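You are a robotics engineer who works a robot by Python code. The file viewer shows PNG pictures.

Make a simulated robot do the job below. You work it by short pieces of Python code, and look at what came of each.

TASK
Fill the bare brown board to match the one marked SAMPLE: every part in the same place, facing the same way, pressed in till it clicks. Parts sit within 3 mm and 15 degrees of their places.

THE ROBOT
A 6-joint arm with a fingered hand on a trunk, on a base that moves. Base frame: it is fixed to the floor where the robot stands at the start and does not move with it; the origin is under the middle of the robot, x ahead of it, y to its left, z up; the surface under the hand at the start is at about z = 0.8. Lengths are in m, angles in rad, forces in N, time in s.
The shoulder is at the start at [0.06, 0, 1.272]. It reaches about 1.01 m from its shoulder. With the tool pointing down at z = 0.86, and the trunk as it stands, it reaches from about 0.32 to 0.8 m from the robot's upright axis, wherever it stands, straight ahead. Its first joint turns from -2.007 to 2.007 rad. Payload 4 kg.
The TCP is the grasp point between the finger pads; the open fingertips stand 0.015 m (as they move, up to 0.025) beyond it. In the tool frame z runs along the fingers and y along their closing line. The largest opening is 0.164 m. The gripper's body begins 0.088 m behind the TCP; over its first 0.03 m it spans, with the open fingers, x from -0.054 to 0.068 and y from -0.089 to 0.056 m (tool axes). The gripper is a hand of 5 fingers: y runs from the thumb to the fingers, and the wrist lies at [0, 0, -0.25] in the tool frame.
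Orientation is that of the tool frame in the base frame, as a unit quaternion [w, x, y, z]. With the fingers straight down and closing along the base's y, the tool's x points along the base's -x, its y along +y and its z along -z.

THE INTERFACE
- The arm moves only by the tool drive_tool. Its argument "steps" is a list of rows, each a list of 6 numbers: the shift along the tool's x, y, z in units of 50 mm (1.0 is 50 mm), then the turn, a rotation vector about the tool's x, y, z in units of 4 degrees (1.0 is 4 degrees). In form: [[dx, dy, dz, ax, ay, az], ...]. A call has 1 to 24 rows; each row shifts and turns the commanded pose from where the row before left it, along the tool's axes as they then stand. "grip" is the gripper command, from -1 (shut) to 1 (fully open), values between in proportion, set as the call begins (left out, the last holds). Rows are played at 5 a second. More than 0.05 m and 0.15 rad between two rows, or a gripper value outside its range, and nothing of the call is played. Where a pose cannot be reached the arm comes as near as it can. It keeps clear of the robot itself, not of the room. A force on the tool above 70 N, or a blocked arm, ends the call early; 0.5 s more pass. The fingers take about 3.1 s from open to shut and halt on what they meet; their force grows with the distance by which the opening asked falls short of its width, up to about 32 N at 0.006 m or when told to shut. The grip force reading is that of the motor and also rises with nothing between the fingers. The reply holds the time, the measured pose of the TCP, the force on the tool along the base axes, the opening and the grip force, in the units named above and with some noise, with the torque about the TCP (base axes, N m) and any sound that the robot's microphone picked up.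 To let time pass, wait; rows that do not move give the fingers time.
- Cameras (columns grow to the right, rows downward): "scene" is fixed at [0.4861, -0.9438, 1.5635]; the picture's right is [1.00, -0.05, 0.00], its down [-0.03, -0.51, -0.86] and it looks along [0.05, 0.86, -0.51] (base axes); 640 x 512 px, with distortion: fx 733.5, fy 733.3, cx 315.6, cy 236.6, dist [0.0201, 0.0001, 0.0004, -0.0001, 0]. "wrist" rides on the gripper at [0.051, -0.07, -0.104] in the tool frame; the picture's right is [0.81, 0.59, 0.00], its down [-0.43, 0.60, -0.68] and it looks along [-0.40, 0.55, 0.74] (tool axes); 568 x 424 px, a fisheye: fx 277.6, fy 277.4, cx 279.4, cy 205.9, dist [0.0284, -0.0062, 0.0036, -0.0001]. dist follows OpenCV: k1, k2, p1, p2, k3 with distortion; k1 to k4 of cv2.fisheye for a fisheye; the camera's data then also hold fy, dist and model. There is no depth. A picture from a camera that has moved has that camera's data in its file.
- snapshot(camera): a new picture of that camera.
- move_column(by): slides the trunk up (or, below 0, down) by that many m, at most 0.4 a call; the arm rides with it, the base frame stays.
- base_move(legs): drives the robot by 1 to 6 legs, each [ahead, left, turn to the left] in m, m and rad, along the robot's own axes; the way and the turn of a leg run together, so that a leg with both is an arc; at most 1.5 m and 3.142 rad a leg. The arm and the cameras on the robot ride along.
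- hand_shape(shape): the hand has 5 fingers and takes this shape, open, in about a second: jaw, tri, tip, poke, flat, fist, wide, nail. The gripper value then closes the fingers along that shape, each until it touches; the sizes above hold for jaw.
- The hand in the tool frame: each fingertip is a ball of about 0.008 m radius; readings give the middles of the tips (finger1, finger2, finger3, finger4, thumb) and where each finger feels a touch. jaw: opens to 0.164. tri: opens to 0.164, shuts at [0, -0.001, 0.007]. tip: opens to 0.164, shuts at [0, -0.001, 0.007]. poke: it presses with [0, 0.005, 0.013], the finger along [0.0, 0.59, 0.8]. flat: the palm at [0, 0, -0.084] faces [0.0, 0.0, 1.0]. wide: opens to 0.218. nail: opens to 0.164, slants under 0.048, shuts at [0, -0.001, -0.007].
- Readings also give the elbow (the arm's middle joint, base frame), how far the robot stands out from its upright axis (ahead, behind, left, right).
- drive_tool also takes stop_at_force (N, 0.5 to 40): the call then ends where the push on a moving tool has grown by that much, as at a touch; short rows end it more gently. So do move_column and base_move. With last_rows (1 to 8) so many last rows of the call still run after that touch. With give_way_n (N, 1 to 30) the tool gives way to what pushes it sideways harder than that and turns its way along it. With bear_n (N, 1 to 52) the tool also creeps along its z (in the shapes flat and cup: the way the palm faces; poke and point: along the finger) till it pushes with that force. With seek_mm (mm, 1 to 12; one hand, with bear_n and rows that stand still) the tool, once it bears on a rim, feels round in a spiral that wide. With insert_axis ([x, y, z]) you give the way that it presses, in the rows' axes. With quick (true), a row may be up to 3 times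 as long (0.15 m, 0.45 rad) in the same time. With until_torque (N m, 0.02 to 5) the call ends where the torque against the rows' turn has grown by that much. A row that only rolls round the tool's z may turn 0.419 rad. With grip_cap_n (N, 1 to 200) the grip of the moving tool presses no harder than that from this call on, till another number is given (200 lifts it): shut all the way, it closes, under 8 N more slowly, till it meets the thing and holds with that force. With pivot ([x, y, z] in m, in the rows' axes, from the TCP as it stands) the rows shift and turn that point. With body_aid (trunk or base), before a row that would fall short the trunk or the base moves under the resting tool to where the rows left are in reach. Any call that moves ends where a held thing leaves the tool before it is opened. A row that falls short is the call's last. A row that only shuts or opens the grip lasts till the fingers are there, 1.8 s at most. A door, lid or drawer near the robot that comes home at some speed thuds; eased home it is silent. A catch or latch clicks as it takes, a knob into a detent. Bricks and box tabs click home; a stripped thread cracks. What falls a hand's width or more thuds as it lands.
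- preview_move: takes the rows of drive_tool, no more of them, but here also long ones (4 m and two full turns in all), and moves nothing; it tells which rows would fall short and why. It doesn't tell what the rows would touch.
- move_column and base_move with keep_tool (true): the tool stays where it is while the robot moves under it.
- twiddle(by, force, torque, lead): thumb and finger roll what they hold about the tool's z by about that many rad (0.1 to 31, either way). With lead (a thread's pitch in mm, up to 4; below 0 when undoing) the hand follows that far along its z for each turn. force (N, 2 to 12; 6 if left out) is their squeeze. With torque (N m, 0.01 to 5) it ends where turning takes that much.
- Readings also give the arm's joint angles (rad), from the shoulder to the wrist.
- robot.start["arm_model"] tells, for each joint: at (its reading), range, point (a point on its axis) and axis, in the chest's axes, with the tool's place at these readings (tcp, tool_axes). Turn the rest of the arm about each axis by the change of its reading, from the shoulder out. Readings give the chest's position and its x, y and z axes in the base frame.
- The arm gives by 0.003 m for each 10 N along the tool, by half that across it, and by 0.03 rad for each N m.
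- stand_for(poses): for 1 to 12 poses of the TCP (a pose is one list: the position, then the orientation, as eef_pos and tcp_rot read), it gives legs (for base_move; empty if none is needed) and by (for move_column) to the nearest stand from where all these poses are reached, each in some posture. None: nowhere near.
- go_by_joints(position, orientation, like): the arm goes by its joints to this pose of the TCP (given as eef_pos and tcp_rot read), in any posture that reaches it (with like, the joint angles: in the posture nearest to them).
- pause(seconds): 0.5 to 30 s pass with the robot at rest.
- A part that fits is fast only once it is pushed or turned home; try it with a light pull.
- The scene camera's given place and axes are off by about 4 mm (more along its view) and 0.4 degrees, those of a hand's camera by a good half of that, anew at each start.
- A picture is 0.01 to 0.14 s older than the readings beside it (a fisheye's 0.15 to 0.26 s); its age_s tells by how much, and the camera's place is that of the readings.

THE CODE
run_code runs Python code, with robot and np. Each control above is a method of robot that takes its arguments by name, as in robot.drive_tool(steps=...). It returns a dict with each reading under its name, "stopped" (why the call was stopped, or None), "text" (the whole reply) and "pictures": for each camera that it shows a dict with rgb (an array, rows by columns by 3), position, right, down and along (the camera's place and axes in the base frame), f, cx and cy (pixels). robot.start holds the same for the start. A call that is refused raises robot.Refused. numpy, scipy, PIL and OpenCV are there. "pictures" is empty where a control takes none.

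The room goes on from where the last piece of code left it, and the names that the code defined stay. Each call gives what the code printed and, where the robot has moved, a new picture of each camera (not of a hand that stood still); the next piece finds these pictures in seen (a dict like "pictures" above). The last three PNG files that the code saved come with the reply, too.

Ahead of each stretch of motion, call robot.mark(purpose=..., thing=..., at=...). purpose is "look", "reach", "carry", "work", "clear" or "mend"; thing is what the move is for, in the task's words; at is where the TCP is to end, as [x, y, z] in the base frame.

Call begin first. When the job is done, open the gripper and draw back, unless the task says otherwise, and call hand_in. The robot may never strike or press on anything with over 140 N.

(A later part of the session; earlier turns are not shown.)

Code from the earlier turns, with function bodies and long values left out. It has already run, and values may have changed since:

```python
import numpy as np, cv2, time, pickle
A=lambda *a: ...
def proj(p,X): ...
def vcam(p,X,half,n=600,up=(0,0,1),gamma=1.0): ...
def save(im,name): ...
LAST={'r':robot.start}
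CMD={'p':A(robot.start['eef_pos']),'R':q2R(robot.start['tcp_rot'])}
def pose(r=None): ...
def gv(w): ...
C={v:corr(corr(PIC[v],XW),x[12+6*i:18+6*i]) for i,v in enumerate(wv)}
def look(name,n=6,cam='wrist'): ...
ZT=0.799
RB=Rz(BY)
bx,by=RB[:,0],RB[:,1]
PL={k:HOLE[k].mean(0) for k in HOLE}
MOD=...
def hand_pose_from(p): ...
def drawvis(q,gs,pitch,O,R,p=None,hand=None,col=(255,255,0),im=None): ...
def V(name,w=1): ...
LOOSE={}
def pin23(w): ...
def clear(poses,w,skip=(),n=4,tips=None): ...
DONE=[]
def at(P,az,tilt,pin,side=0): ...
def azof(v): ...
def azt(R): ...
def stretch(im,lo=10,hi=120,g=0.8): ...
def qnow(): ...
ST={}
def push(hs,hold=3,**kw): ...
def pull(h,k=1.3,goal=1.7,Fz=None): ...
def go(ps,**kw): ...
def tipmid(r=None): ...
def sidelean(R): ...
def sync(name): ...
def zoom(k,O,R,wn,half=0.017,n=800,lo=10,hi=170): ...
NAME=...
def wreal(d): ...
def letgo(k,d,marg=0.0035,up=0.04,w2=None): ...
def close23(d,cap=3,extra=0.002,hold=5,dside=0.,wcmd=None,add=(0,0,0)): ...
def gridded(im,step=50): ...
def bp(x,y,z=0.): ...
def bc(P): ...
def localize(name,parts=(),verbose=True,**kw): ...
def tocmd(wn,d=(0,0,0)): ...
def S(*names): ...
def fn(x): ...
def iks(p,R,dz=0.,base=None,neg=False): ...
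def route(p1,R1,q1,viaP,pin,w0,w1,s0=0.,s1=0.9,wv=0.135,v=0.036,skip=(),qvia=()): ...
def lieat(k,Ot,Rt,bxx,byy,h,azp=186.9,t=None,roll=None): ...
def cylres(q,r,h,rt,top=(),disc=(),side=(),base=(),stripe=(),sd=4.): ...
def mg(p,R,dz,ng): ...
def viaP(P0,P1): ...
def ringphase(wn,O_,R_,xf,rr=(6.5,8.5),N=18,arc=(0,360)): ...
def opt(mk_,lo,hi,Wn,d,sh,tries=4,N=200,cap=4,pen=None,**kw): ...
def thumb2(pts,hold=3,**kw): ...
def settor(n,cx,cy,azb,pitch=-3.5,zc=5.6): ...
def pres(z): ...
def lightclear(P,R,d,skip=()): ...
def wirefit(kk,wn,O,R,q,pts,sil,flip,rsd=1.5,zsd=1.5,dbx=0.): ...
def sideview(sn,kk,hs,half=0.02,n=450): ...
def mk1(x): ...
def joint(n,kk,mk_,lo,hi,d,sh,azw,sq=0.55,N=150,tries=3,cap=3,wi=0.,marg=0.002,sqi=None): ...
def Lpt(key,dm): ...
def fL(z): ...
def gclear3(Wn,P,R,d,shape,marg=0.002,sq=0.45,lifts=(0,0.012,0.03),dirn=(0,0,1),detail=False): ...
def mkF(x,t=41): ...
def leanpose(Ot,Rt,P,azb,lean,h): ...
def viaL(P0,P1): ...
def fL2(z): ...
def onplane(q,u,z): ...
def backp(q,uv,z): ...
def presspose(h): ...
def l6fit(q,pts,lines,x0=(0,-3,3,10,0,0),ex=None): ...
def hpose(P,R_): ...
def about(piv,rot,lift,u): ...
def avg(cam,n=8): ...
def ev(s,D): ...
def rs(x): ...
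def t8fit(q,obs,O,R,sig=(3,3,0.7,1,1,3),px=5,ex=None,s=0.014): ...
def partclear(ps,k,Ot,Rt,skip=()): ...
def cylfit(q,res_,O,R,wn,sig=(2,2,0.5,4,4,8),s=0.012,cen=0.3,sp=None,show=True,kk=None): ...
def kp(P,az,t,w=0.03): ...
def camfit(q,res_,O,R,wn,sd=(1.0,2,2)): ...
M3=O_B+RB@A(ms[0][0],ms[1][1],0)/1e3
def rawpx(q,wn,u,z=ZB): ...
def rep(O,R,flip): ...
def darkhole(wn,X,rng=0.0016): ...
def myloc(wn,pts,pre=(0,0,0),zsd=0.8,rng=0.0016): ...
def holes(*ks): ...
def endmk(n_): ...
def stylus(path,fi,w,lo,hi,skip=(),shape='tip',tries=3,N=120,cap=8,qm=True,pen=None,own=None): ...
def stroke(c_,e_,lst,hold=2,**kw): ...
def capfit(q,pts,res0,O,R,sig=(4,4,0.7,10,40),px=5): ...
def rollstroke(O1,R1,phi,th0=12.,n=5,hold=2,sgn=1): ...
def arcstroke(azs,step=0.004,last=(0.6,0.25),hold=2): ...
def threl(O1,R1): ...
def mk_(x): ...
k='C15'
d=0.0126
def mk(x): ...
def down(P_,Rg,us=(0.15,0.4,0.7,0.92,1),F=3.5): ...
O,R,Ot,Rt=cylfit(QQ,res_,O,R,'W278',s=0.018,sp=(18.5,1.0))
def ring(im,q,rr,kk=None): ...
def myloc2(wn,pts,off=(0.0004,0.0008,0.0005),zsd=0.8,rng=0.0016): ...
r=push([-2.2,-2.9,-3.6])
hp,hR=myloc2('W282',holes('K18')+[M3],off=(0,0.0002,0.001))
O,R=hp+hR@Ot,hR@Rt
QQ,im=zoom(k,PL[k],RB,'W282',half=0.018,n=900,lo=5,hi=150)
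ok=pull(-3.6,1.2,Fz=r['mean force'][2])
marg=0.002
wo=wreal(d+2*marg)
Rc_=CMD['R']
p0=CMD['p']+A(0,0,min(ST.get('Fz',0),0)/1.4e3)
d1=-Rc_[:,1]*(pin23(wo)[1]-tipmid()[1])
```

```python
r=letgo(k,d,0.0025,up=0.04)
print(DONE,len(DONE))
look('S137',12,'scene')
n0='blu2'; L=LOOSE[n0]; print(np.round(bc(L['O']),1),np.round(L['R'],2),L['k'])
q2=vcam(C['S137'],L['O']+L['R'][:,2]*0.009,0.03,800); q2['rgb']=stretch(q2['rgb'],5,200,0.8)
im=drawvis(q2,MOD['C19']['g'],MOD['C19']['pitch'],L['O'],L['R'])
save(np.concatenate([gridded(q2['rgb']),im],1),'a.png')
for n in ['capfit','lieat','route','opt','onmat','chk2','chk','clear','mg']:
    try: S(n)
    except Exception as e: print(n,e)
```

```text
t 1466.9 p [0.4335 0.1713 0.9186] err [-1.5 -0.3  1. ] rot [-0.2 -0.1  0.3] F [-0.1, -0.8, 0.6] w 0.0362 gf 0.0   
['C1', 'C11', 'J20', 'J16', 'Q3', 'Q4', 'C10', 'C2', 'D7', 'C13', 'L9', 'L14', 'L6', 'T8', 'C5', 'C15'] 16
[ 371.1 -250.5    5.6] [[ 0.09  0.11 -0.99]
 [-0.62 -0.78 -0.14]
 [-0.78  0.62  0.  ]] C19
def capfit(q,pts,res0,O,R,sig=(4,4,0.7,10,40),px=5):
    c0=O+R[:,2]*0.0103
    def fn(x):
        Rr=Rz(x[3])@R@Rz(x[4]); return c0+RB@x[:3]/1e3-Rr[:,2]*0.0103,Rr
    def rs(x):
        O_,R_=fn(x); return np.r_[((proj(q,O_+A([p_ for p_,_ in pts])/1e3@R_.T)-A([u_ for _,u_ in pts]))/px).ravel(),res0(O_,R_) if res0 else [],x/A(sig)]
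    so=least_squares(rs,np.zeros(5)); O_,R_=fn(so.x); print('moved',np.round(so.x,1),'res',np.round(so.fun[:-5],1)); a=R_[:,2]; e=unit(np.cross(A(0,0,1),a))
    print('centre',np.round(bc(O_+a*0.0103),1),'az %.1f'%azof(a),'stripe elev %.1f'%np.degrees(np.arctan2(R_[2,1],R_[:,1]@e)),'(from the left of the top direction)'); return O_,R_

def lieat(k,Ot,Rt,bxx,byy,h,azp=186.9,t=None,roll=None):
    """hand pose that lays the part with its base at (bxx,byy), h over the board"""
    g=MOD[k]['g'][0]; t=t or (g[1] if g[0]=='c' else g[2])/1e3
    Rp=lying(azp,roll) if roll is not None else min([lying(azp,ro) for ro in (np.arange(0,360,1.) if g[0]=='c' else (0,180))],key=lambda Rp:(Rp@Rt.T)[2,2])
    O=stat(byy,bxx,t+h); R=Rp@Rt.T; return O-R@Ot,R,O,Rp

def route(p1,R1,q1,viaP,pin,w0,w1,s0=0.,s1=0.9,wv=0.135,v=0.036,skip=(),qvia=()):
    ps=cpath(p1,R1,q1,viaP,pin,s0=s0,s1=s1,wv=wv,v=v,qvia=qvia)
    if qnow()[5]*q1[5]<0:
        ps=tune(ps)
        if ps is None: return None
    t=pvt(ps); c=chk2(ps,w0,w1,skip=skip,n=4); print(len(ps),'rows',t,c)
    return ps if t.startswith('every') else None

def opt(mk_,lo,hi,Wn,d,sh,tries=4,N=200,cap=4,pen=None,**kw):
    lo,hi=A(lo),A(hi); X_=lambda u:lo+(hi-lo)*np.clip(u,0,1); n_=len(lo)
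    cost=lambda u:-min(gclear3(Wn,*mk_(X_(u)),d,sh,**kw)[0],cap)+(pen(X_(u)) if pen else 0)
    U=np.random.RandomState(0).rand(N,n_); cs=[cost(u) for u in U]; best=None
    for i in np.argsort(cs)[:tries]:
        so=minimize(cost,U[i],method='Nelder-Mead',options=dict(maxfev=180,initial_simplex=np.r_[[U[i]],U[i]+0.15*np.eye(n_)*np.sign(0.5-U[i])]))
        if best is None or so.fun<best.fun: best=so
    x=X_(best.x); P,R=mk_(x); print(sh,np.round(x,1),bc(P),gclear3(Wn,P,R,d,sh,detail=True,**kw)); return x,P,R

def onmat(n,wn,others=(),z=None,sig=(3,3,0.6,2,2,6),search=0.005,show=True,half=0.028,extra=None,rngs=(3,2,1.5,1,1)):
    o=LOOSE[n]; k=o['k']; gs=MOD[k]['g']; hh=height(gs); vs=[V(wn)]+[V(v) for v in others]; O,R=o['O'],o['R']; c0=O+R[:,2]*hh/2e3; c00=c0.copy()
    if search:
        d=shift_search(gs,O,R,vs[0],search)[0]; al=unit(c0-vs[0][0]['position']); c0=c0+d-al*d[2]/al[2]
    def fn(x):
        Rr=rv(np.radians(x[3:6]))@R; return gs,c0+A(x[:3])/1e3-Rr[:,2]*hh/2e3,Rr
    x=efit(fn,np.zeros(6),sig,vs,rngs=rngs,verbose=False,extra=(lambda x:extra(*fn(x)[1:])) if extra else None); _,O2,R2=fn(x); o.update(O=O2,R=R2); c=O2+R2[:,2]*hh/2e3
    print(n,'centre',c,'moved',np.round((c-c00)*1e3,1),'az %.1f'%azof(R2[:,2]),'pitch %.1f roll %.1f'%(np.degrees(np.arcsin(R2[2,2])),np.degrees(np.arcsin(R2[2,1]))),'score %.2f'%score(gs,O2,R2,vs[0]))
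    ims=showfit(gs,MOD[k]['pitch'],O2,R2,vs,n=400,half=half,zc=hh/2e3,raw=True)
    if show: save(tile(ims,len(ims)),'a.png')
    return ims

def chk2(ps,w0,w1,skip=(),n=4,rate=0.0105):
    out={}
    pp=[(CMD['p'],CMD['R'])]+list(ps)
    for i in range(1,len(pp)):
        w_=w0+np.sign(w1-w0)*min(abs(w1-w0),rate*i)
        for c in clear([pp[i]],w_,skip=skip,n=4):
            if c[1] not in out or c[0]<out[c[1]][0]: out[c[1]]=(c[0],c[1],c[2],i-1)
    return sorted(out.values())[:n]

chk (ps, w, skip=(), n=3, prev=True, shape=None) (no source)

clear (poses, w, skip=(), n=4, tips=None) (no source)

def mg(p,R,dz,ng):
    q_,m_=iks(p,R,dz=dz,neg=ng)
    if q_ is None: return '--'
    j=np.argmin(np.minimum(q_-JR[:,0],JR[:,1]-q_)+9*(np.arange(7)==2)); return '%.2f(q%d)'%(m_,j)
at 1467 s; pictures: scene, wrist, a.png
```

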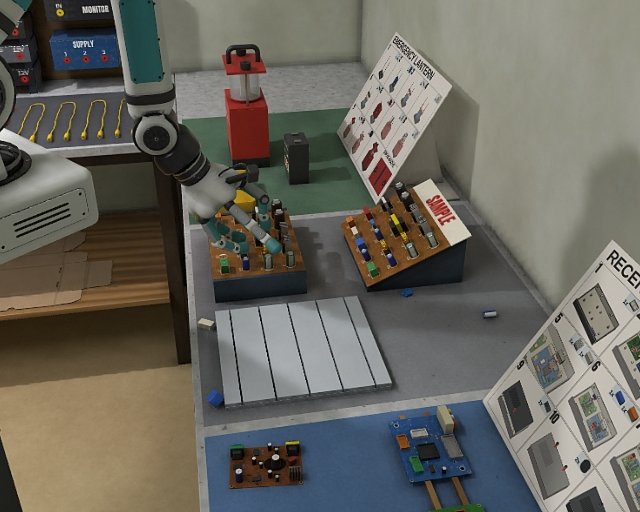

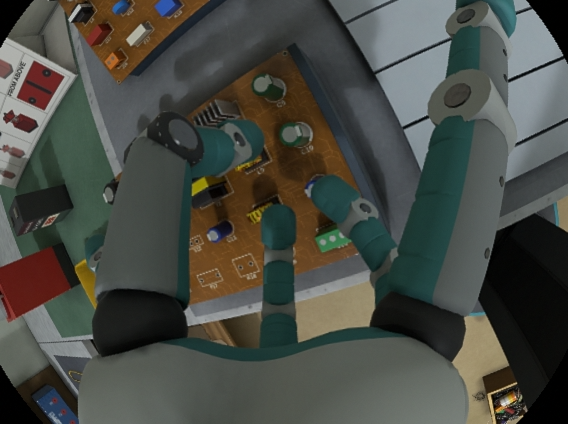

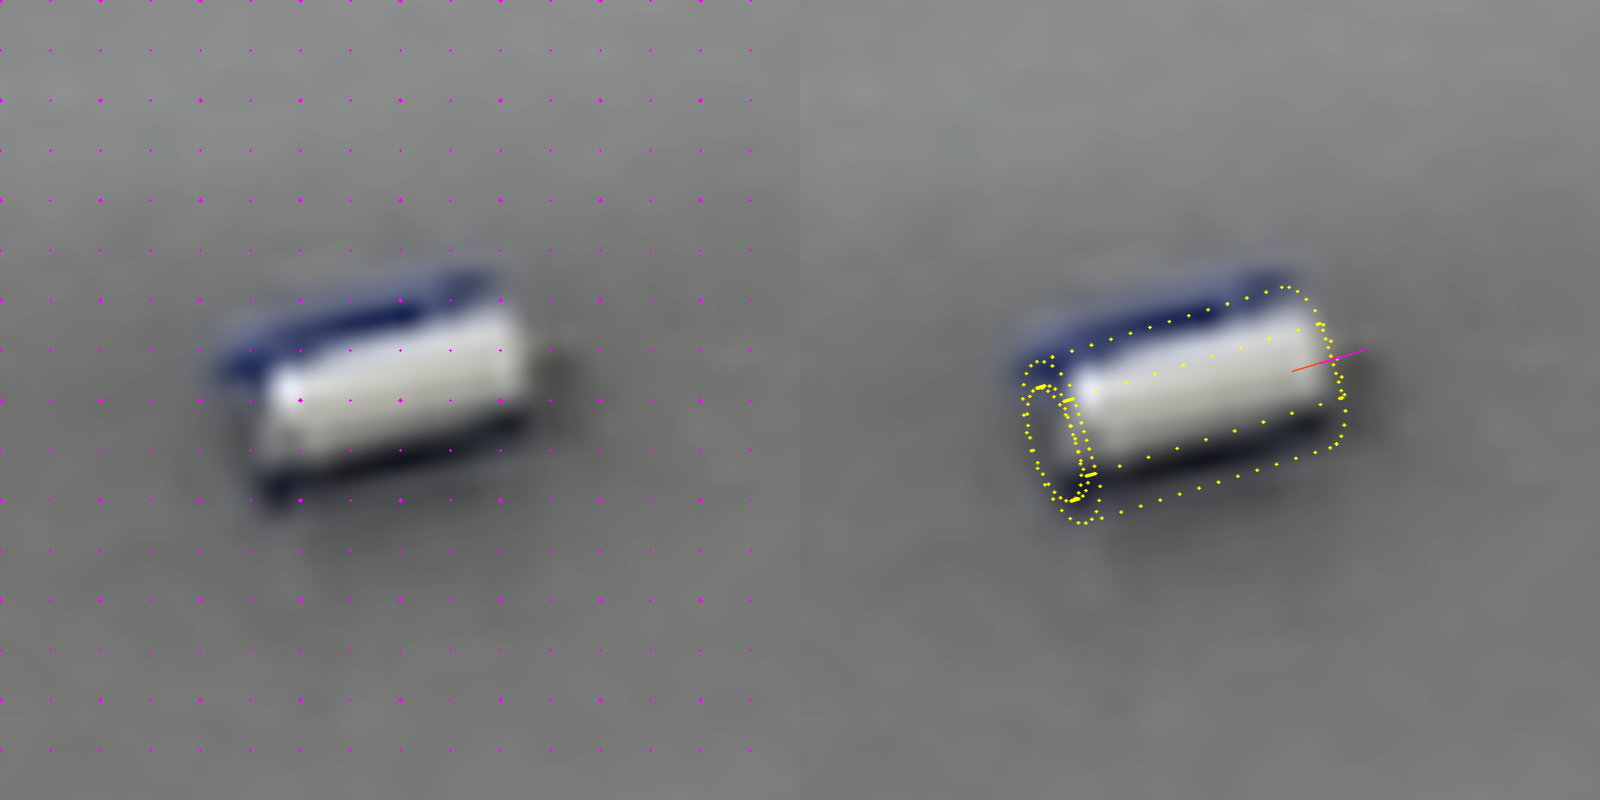

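```python
k='C19'; d=0.0126; L=LOOSE[n0]; L['O']=L['O']+by*0.002
wo=wreal(d+0.007); pin=pin23(wo); print(wo,LAST['r']['width'])
a_=azof(L['R'][:,2]); print(a_)
Pg=L['O']+L['R'][:,2]*0.011; Pg[2]=ZT+0.009
for yaw in (0,-5,-10,-15):
  for tilt in (14,18,22):
    p1,R1=at(Pg,a_+yaw,tilt,pin); print(yaw,tilt,mg(p1,R1,0,False),mg(p1,R1,0,True),clear([(p1,R1)],wo,skip=(n0,),n=3))
print(np.round(qnow(),2))
```

```text
0.03980129295678802 0.0362
-172.10833982251177
0 14 -0.06(q6) -0.26(q4) [(0.0, 'table', 'f2.n', 0), (6.4, 'wall', 'body.2', 0), (29.6, 'sample', 'f4.2', 0)]
0 18 -0.04(q6) -0.24(q4) [(0.1, 'table', 'f2.n', 0), (16.7, 'wall', 'body.2', 0), (26.1, 'sample', 'f4.2', 0)]
0 22 -0.02(q6) -0.22(q4) [(0.1, 'table', 'f2.n', 0), (23.4, 'sample', 'f4.2', 0), (27.4, 'wall', 'body.2', 0)]
-5 14 0.06(q6) -0.22(q4) [(0.0, 'table', 'f2.n', 0), (11.6, 'wall', 'body.2', 0), (33.5, 'sample', 'f4.2', 0)]
-5 18 0.09(q6) -0.19(q4) [(0.1, 'table', 'f2.n', 0), (21.9, 'wall', 'body.2', 0), (30.0, 'sample', 'f4.2', 0)]
-5 22 0.15(q6) -0.14(q4) [(0.1, 'table', 'f2.n', 0), (26.5, 'sample', 'f4.2', 0), (32.1, 'wall', 'th.2', 0)]
-10 14 0.17(q6) -0.19(q4) [(0.0, 'table', 'f2.n', 0), (17.3, 'wall', 'body.2', 0), (37.8, 'sample', 'f4.2', 0)]
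-10 18 0.22(q6) -0.14(q4) [(0.1, 'table', 'f2.n', 0), (27.0, 'wall', 'f4.0', 0), (33.7, 'sample', 'f4.2', 0)]
-10 22 0.30(q6) -0.06(q4) [(0.1, 'table', 'f2.n', 0), (29.5, 'wall', 'f4.0', 0), (30.3, 'sample', 'f4.2', 0)]
-15 14 0.28(q6) -0.16(q4) [(0.0, 'table', 'f2.n', 0), (16.0, 'wall', 'f4.0', 0), (41.2, 'sample', 'body.0', 0)]
-15 18 0.35(q6) -0.10(q4) [(0.1, 'table', 'f2.n', 0), (18.3, 'wall', 'f4.0', 0), (37.8, 'sample', 'f4.2', 0)]
-15 22 0.45(q6) 0.00(q4) [(0.1, 'table', 'f2.n', 0), (20.8, 'wall', 'f4.0', 0), (33.6, 'sample', 'f4.2', 0)]
[-0.1   0.68  0.    2.42 -2.4   0.56 -0.04]
at 1467 s; pictures: none, as the robot has not moved
```

```python
p1,R1=at(Pg+A(0,0,0.016),a_-6,22,pin); q1,m=iks(p1,R1,neg=False); print(np.round(q1,2),m, azt(CMD['R']))
P0=CMD['p']+CMD['R']@pin; P1=p1+R1@pin
ps=route(p1,R1,q1,[(0.25,bp(30,-170,125)),(0.6,bp(200,-255,100)),(0.88,P1+A(0,0,0.025)-bx*0.012)],pin,LAST['r']['width'],wo,s0=0.,s1=0.9,wv=0.135,v=0.036)
```

```text
[ 0.56  1.36  0.    0.95 -0.16  0.46 -2.83] 0.17675673733741926 (-169.81792076956856, 33.85228727669609)
16 rows every row is in reach [(-9.1, 'sample', 'f4.0', 11), (9.2, 'sC5', 'f4.0', 9), (9.9, 'stand', 'f4.0', 11), (10.0, 'blu2', 'f2.n', 15)]
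at 1467 s; pictures: scene, wrist
```

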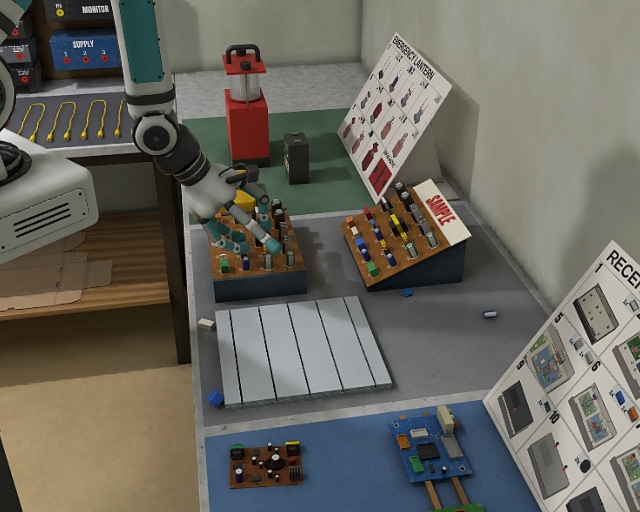

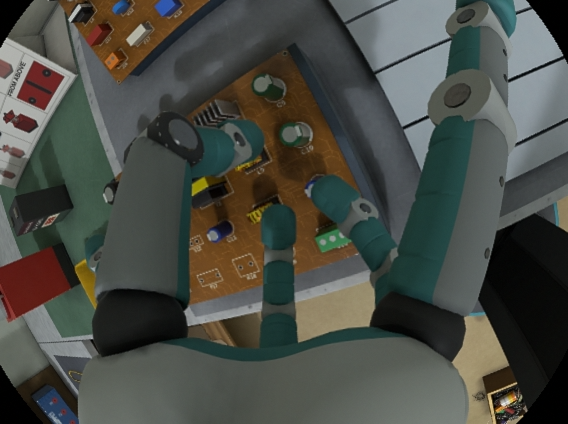

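```python
ps=route(p1,R1,q1,[(0.25,bp(30,-175,125)),(0.6,bp(205,-280,115)),(0.86,P1+A(0,0,0.042)-bx*0.016-by*0.018)],pin,LAST['r']['width'],wo,s0=0.,s1=0.9,wv=0.135,v=0.036)
for p_,R_ in ps: print(np.round(bc(p_+R_@pin)),np.round(azt(R_)),round(sidelean(R_)),end=' | ')
```

```text
17 rows every row is in reach [(10.0, 'blu2', 'f2.n', 16), (14.6, 'sample', 'f4.0', 12), (16.1, 'table', 'f2.n', 16), (29.0, 'bC15', 'f3.n', 0)]
[-37. -99. 105.] [-170.   34.] 2 | [ -21. -122.  114.] [-172.   34.] 6 | [   1. -148.  121.] [-175.   34.] 11 | [  26. -172.  125.] [-178.   32.] 14 | [  52. -194.  125.] [179.  31.] 16 | [  79. -215.  124.] [176.  29.] 17 | [ 106. -236.  122.] [173.  27.] 17 | [ 135. -254.  121.] [171.  26.] 17 | [ 166. -269.  118.] [170.  24.] 16 | [ 198. -279.  116.] [170.  23.] 14 | [ 233. -282.  111.] [170.  22.] 12 | [ 267. -281.  103.] [172.  21.] 9 | [ 300. -277.   92.] [174.  21.] 7 | [ 332. -271.   77.] [176.  22.] 4 | [ 350. -263.   58.] [-179.   21.] 0 | [ 359. -253.   35.] [-178.   22.] 0 | [ 360. -249.   25.] [-178.   22.] 0 |
at 1467 s; pictures: scene, wrist
```

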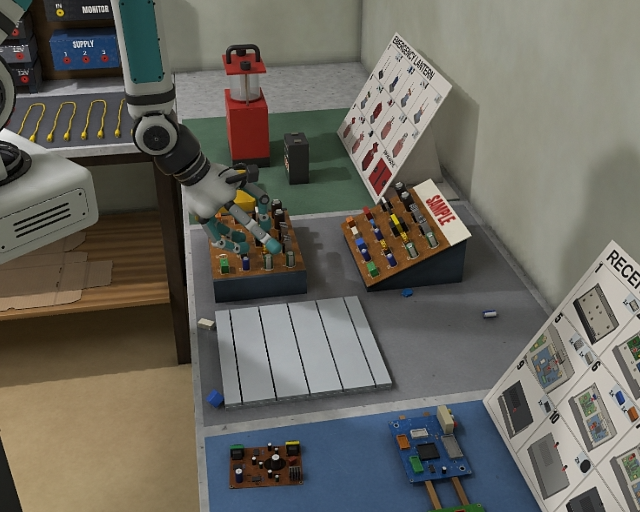

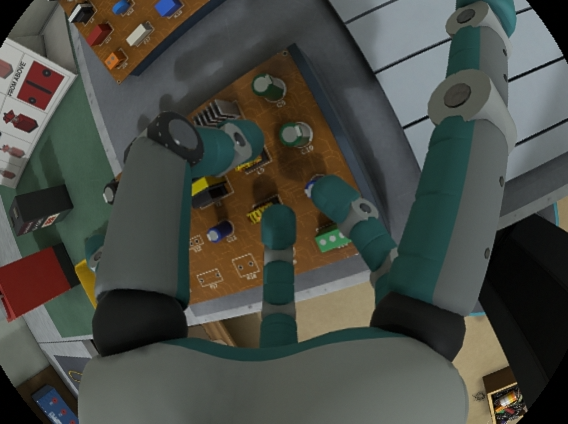

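```python
robot.mark(purpose='reach',thing=NAME[k],at=list(ps[-1][0]))
r=go(ps+[ps[-1]]*2,grip=gv(wo))
look('W283',8); print(np.round(RB.T@(pose()[0]-CMD['p'])*1e3,1))
tocmd('W283',d=(0,0,0.002))
L=LOOSE[n0]
QQ,im=zoom(k,L['O'],L['R'],'W283',half=0.022,n=900,lo=5,hi=190)
save(np.concatenate([gridded(QQ['rgb']),im],1),'a.png')
```

```text
t 1471.4 p [0.858  0.0593 0.8416] err [-0.5  0.3  2.7] rot [-0.1  0.1  0.1] F [-0.11, -0.16, 0.04] w 0.0397 gf 0.0   
  q [0.564, 1.335, 0.0, 0.988, -0.166, 0.447, -2.819]
[-0.4  0.4  2.7]
moved [ 0.8  0.5 -0.1] [0. 0. 2.]
at 1471 s; pictures: scene, wrist, a.png
```

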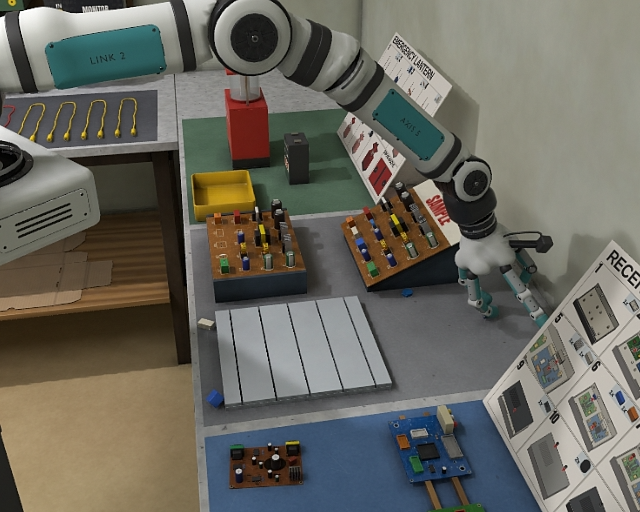

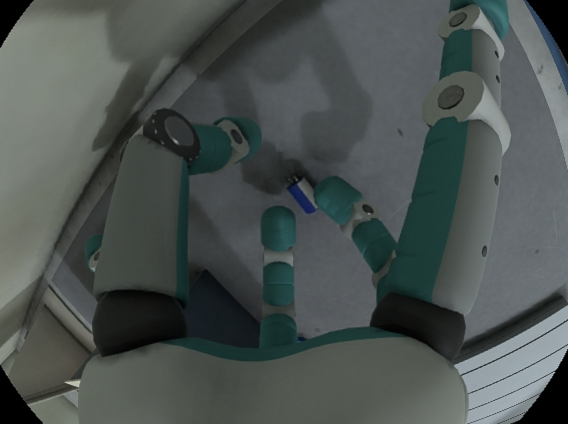

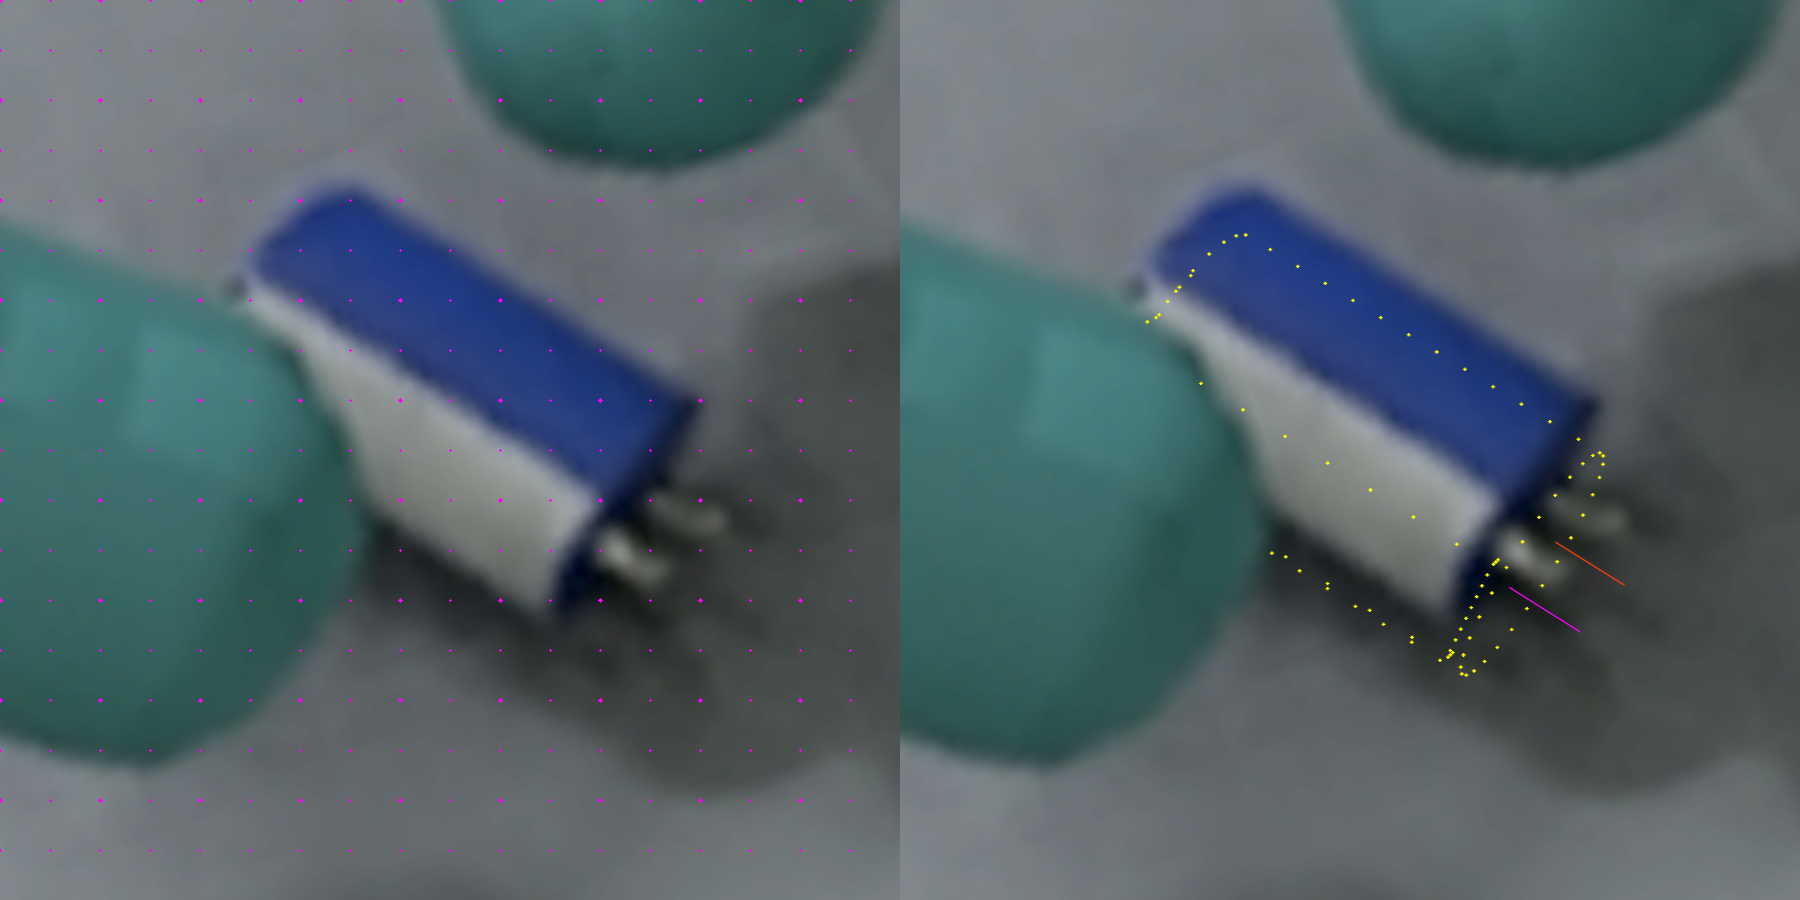

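```python
pt=MOD[k]['pitch']/2
print(np.round(proj(QQ,L['O']+A([(2.9,6.5,0.5),(-2.9,6.5,0.5)])/1e3@L['R'].T)))
s_=1 if proj(QQ,L['O']+A([(2.9,6.5,0.5)])/1e3@L['R'].T)[0][1]<600 else -1
res0=cylres(QQ,6.4,21.3,4.4,top=[(300,203),(265,240)],side=[(420,222),(650,368)],base=[(697,402)],sd=5)
pts=[((0,-pt,-4),(722,524)),((0,pt,-4),(664,574)),((2.9*s_,6.5,0.5),(594,497)),((-2.9*s_,6.5,0.5),(546,610)),((2.9*s_,6.5,21.3),(250,280))]
O,R=capfit(QQ,pts,res0,L['O'],L['R'],sig=(4,4,1.5,10,40))
L.update(O=O,R=R)
save(drawvis(QQ,MOD[k]['g'],MOD[k]['pitch'],O,R,C['W283'],V('W283')[1]),'a.png')
```

```text
[[546. 659.]
 [591. 566.]]
moved [-1.8  2.8 -0.9 -1.   1.4] res [-0.3  1.7  2.4  0.  -0.7  1.5 -0.5 -2.5 -3.2 -1.3 -1.2 -1.8  0.8 -0.3 -0.3]
centre [ 359.  -245.8    4.7] az -173.1 stripe elev 39.9 (from the left of the top direction)
at 1471 s; pictures: a.png
```

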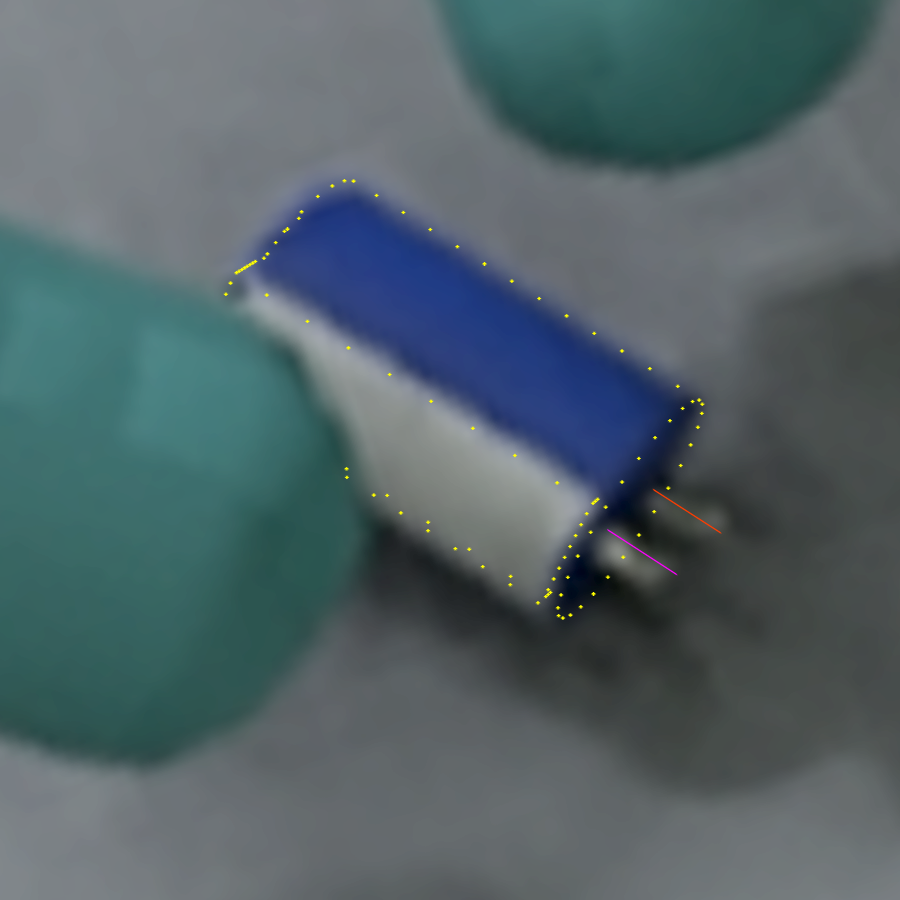

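```python
sync('W283')
Pg=O+R[:,2]*0.011; Pg[2]=ZT+0.0082
robot.mark(purpose='reach',thing=NAME[k],at=list(Pg-CMD['R']@tipmid()))
r=down(Pg,CMD['R'],F=3.5)
look('W284',6); tocmd('W284')
QQ,im=zoom(k,O,R,'W284',half=0.022,n=900,lo=5,hi=190)
save(np.concatenate([gridded(QQ['rgb']),im],1),'a.png')
print(np.round(bc(CMD['p']+CMD['R']@tipmid()),1))
```

```text
t 1473.3 p [0.8543 0.0611 0.8228] err [-1.8  0.3  0. ] rot [-0.2  0.1  0. ] F [-0.87, 0.02, 3.91] w 0.0388 gf 0.1 STOP stopped in row 7: the force on the tool changed by as much as was asked; the commanded pose now lies on the row's line, as far along as the tool got  {2: [11.8, 23.9, 14.8], 3: [-10.8, 23.6, 16.1]}
stopped in row 7: the force on the tool changed by as much as was asked; the commanded pose now lies on the row's line, as far along as the tool got [None, [0.0118, 0.0239, 0.0148], [-0.0108, 0.0236, 0.0161], None, None]
moved [ 1.1 -0.7  0.3] [0. 0. 0.]
[ 358.1 -246.4   10. ]
at 1473 s; pictures: scene, wrist, a.png
```

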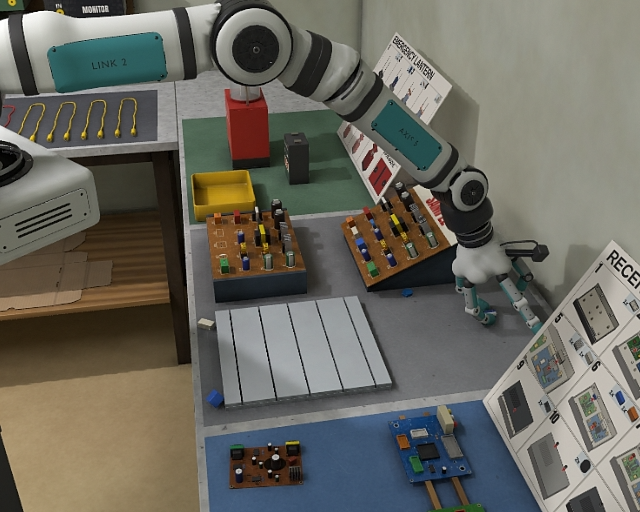

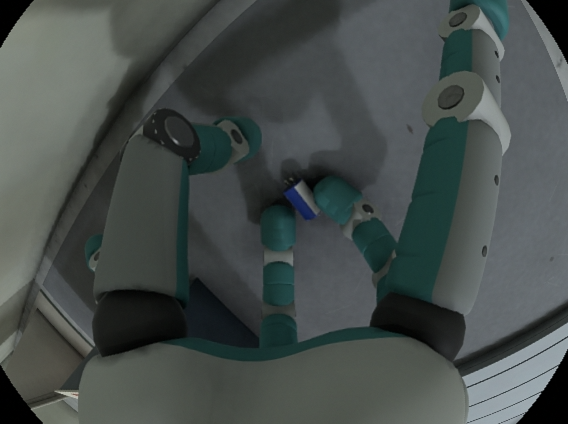

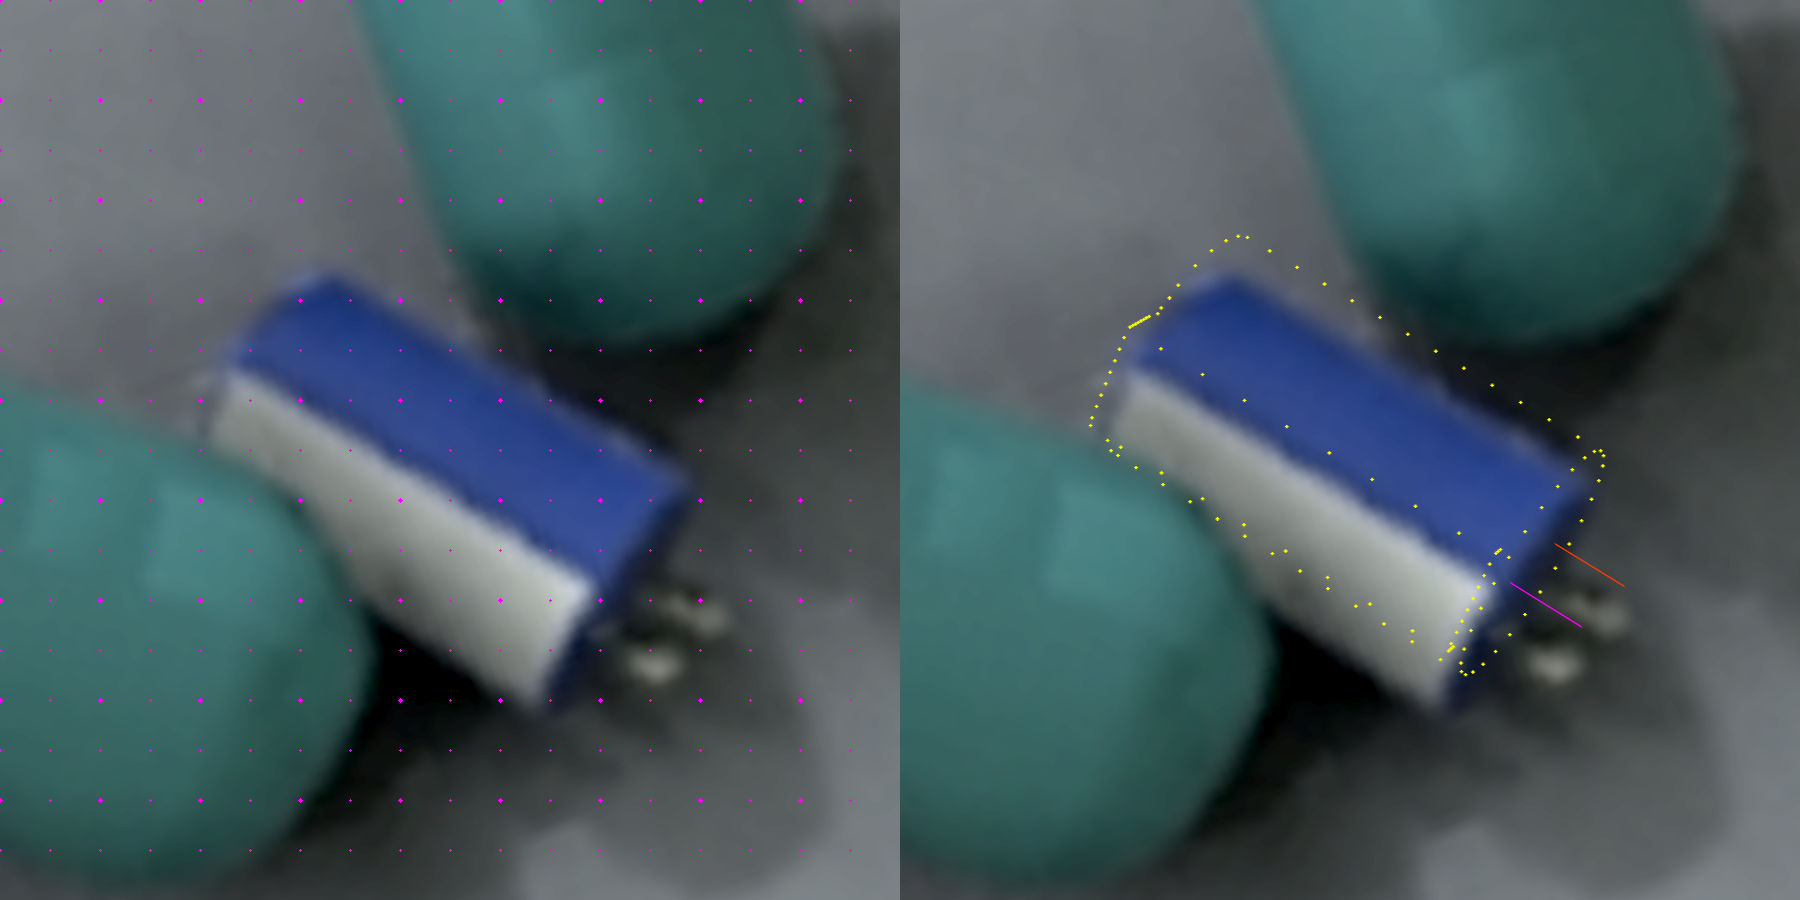

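```python
CMD['R']=pose()[1] if False else CMD['R']
tocmd('W284',d=(0,0,-0.0016))
res0=cylres(QQ,6.4,21.3,4.4,top=[(285,295),(245,340)],side=[(400,312),(640,450)],base=[(692,485)],sd=5)
QQ['position']=C['W284']['position']
pts=[((0,-pt,-4),(722,622)),((0,pt,-4),(668,672)),((2.9*s_,6.5,0.5),(592,592)),((-2.9*s_,6.5,0.5),(535,705)),((2.9*s_,6.5,21.3),(228,372))]
O0=O+A(0,0,ZT+0.0061-O[2])
O,R=capfit(QQ,pts,res0,O0,R,sig=(4,4,0.4,10,40))
hp,hR=hand_pose_from(C['W284']); print('tips',np.round((hp+A(LAST['r']['fingertips'])[[1,2]]@hR.T-O)@R*1e3,1).tolist())
off=hR.T@(O+R[:,2]*0.011-(hp+hR@tipmid())); print('cap centre rel. tips (tool)',np.round(off*1e3,1))
```

```text
moved [ 0.   0.  -1.6] [ 0.   0.  -1.6]
moved [ 1.5 -3.  -0.3  0.2  0.2] res [-0.   1.2  2.  -0.3 -0.7  1.2  1.  -1.5 -3.2 -1.4 -0.1 -0.5 -0.6 -0.7  0.4]
centre [ 360.5 -248.8    5.8] az -172.9 stripe elev 40.1 (from the left of the top direction)
tips [[6.0, 12.2, 14.6], [-13.1, -12.6, 10.8]]
cap centre rel. tips (tool) [ 2.3 -0.8  3.1]
at 1473 s; pictures: none, as the robot has not moved
```

```python
r=close23(d,3.5,extra=0.002,dside=0.0018,add=(0,0,0.0004))
look('W285',6); tocmd('W285',d=(0,0,-0.0016))
QQ,im=zoom(k,O,R,'W285',half=0.022,n=900,lo=5,hi=190)
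save(np.concatenate([gridded(QQ['rgb']),im],1),'a.png')
```

```text
t 1475.1 p [0.8497 0.058  0.8204] err [-0.8 -0.8 -0.5] rot [-0.1  0.1  0.1] F [0.4, 0.4, -0.2] w 0.0173 gf 3.4   {2: [6.1, 12.3, 7.9], 3: [-6.5, 12.7, 8.4]}
  tips [[12.2, 12.2, 6.6], [-12.2, 12.2, 5.9], [0.1, -12.7, 5.3]]
moved [ 1.5  0.1 -0.9] [ 0.   0.  -1.6]
at 1475 s; pictures: scene, wrist, a.png
```

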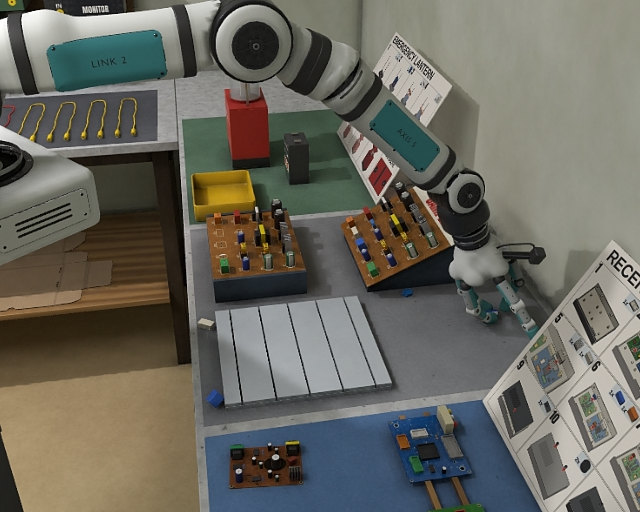

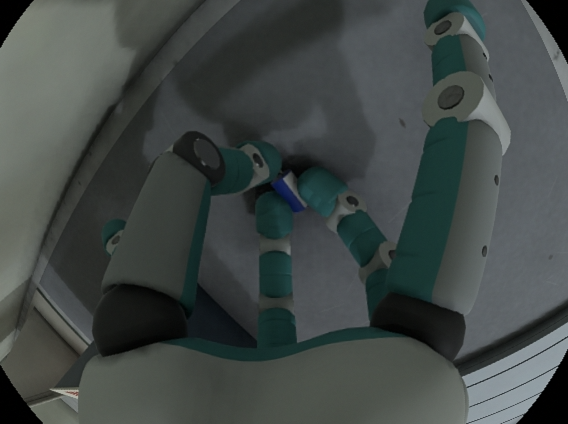

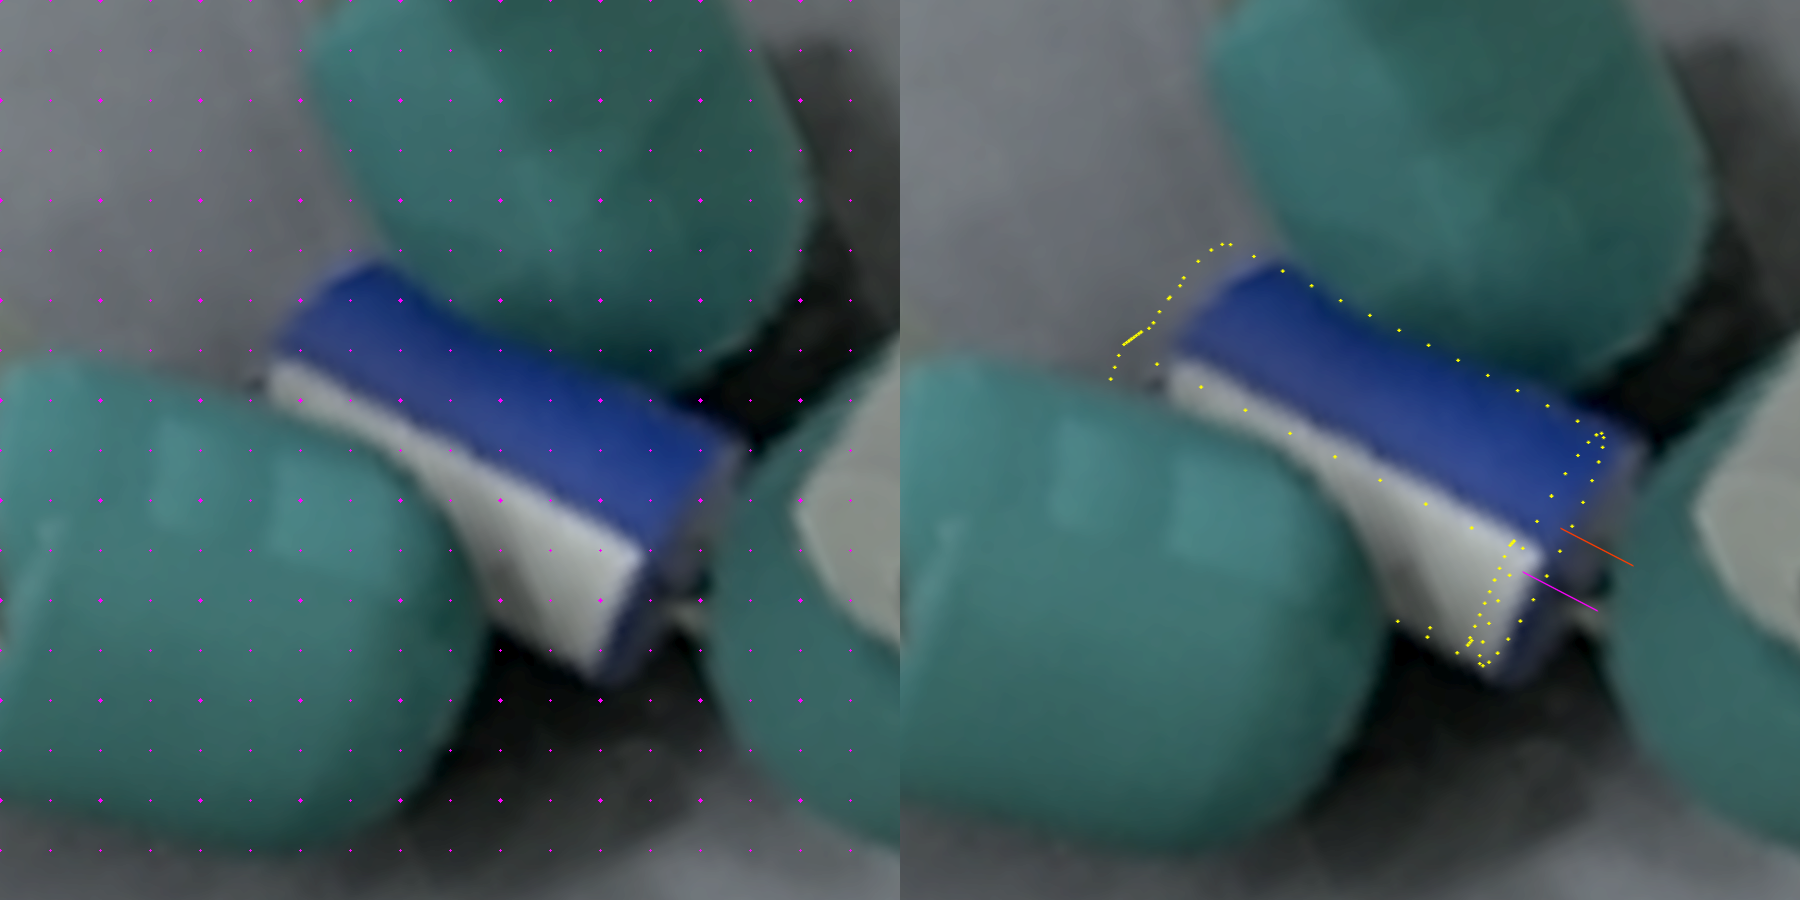

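```python
res0=cylres(QQ,6.4,21.3,4.4,top=[(335,282),(290,325)],side=[(680,400)],base=[(748,445)],sd=5)
pts=[((2.9*s_,6.5,0.5),(645,555)),((-2.9*s_,6.5,0.5),(588,668)),((2.9*s_,6.5,21.3),(270,358))]
O,R=capfit(QQ,pts,res0,O,R,sig=(4,4,0.6,10,15))
hp,hR=hand_pose_from(C['W285']); print('tips',np.round((hp+A(LAST['r']['fingertips'])[[1,2,4]]@hR.T-O)@R*1e3,1).tolist())
Ot,Rt=hR.T@(O-hp),hR.T@R; print(np.round(Ot*1e3,1),np.round(Rt[:,2],3))
LOOSE.pop(n0,None)
p1,R1,Os,Rs=lieat(k,Ot,Rt,-78.5,-18,0.010); q1,m=iks(p1,R1,neg=False); print(np.round(azt(R1),1),sidelean(R1),np.round(q1,2),m)
pin=tipmid(); P0=CMD['p']+CMD['R']@pin; P1=p1+R1@pin; w_=LAST['r']['width']
print('end',clear([(p1-A(0,0,0.010),R1)],w_,n=4), clear([(p1-A(0,0,0.010)-R1[:,1]*0.008,R1)],wreal(d+0.006),n=4))
ps=route(p1,R1,q1,[(0.06,P0+A(0,0,0.022)-bx*0.002),(0.17,P0+A(0,0,0.062)-bx*0.02-by*0.022),(0.42,bp(190,-275,118)),(0.72,bp(0,-140,135)),(0.92,P1+A(0,0,0.03)-bx*0.003-by*0.006)],pin,w_,w_,s0=0.08,s1=0.92,wv=0.135,v=0.036)
print(partclear(ps,k,Ot,Rt))
```

```text
moved [ 1.9  0.9 -0.2 -2.1 -3.5] res [-0.4  2.   2.4 -1.7 -1.2 -1.5  1.3 -1.2 -0.3  1.4]
centre [ 362.4 -247.9    5.6] az -174.9 stripe elev 36.7 (from the left of the top direction)
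tips [[4.5, 12.8, 11.7], [-10.5, -6.4, 10.7], [-10.4, 10.3, -11.5]]
[-1.4  3.5 14.4] [ 0.054  0.927 -0.371]
[-176.2   21.8] -1.4904851867234217 [-0.27  0.77  0.    2.25 -1.93  0.32 -0.23] 0.315456479215789
end [(0.4, 'board', 'f2.n', 0), (8.8, 'bC11', 'f4.0', 0), (12.5, 'bL14', 'th.0', 0), (17.7, 'bC13', 'th.0', 0)] [(0.1, 'board', 'f2.n', 0), (5.6, 'bL14', 'th.0', 0), (11.7, 'bC11', 'f4.0', 0), (13.0, 'bC13', 'th.0', 0)]
21 rows every row is in reach [(10.4, 'board', 'f2.n', 20), (14.0, 'table', 'f2.n', 0), (16.3, 'sample', 'f4.1', 1), (16.4, 'bL14', 'th.0', 20)]
[(10.0, 'board', 20), (32.2, 'bL14', 20), (33.3, 'bC13', 20), (45.8, 'bC15', 17), (46.7, 'bJ20', 18)]
at 1475 s; pictures: scene, wrist
```

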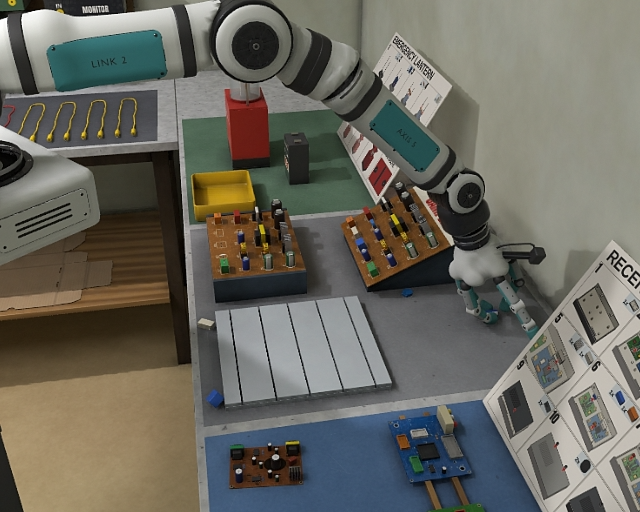

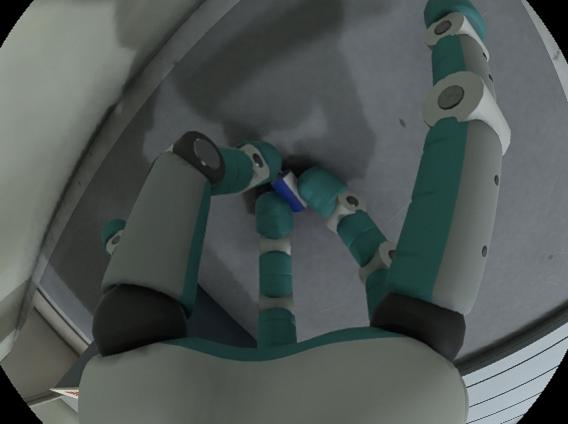

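```python
robot.mark(purpose='carry',thing=NAME[k],at=list(ps[-1][0]))
r=go(ps+[ps[-1]]*2)
look('W286',6); localize('W286'); hp,hR=hand_pose_from(C['W286']); print('hand-cmd',np.round(RB.T@(hp-CMD['p'])*1e3,1))
O,R=hp+hR@Ot,hR@Rt
QQ,im=zoom(k,O,R,'W286',half=0.022,n=900,lo=5,hi=190)
save(np.concatenate([gridded(QQ['rgb']),im],1),'a.png')
```

```text
t 1480.6 p [0.3724 0.2312 0.876 ] err [-2.6 -1.5  0.5] rot [-0.1  0.   0.2] F [0.2, 0.06, -0.04] w 0.0176 gf 4.3   {2: [6.0, 12.9, 8.5], 3: [-4.9, 12.9, 8.2]}
  q [-0.269, 0.764, 0.0, 2.26, -1.936, 0.323, -0.236]
localize n 2 ['C19', 'F17'] shift mm [ 0.87 -0.24  0.3 ] rot mrad [ 0.2  0.1 -2.7] px med 0.01 max 0.01 
hand-cmd [-0.   1.5  1.4]
at 1481 s; pictures: scene, wrist, a.png
```

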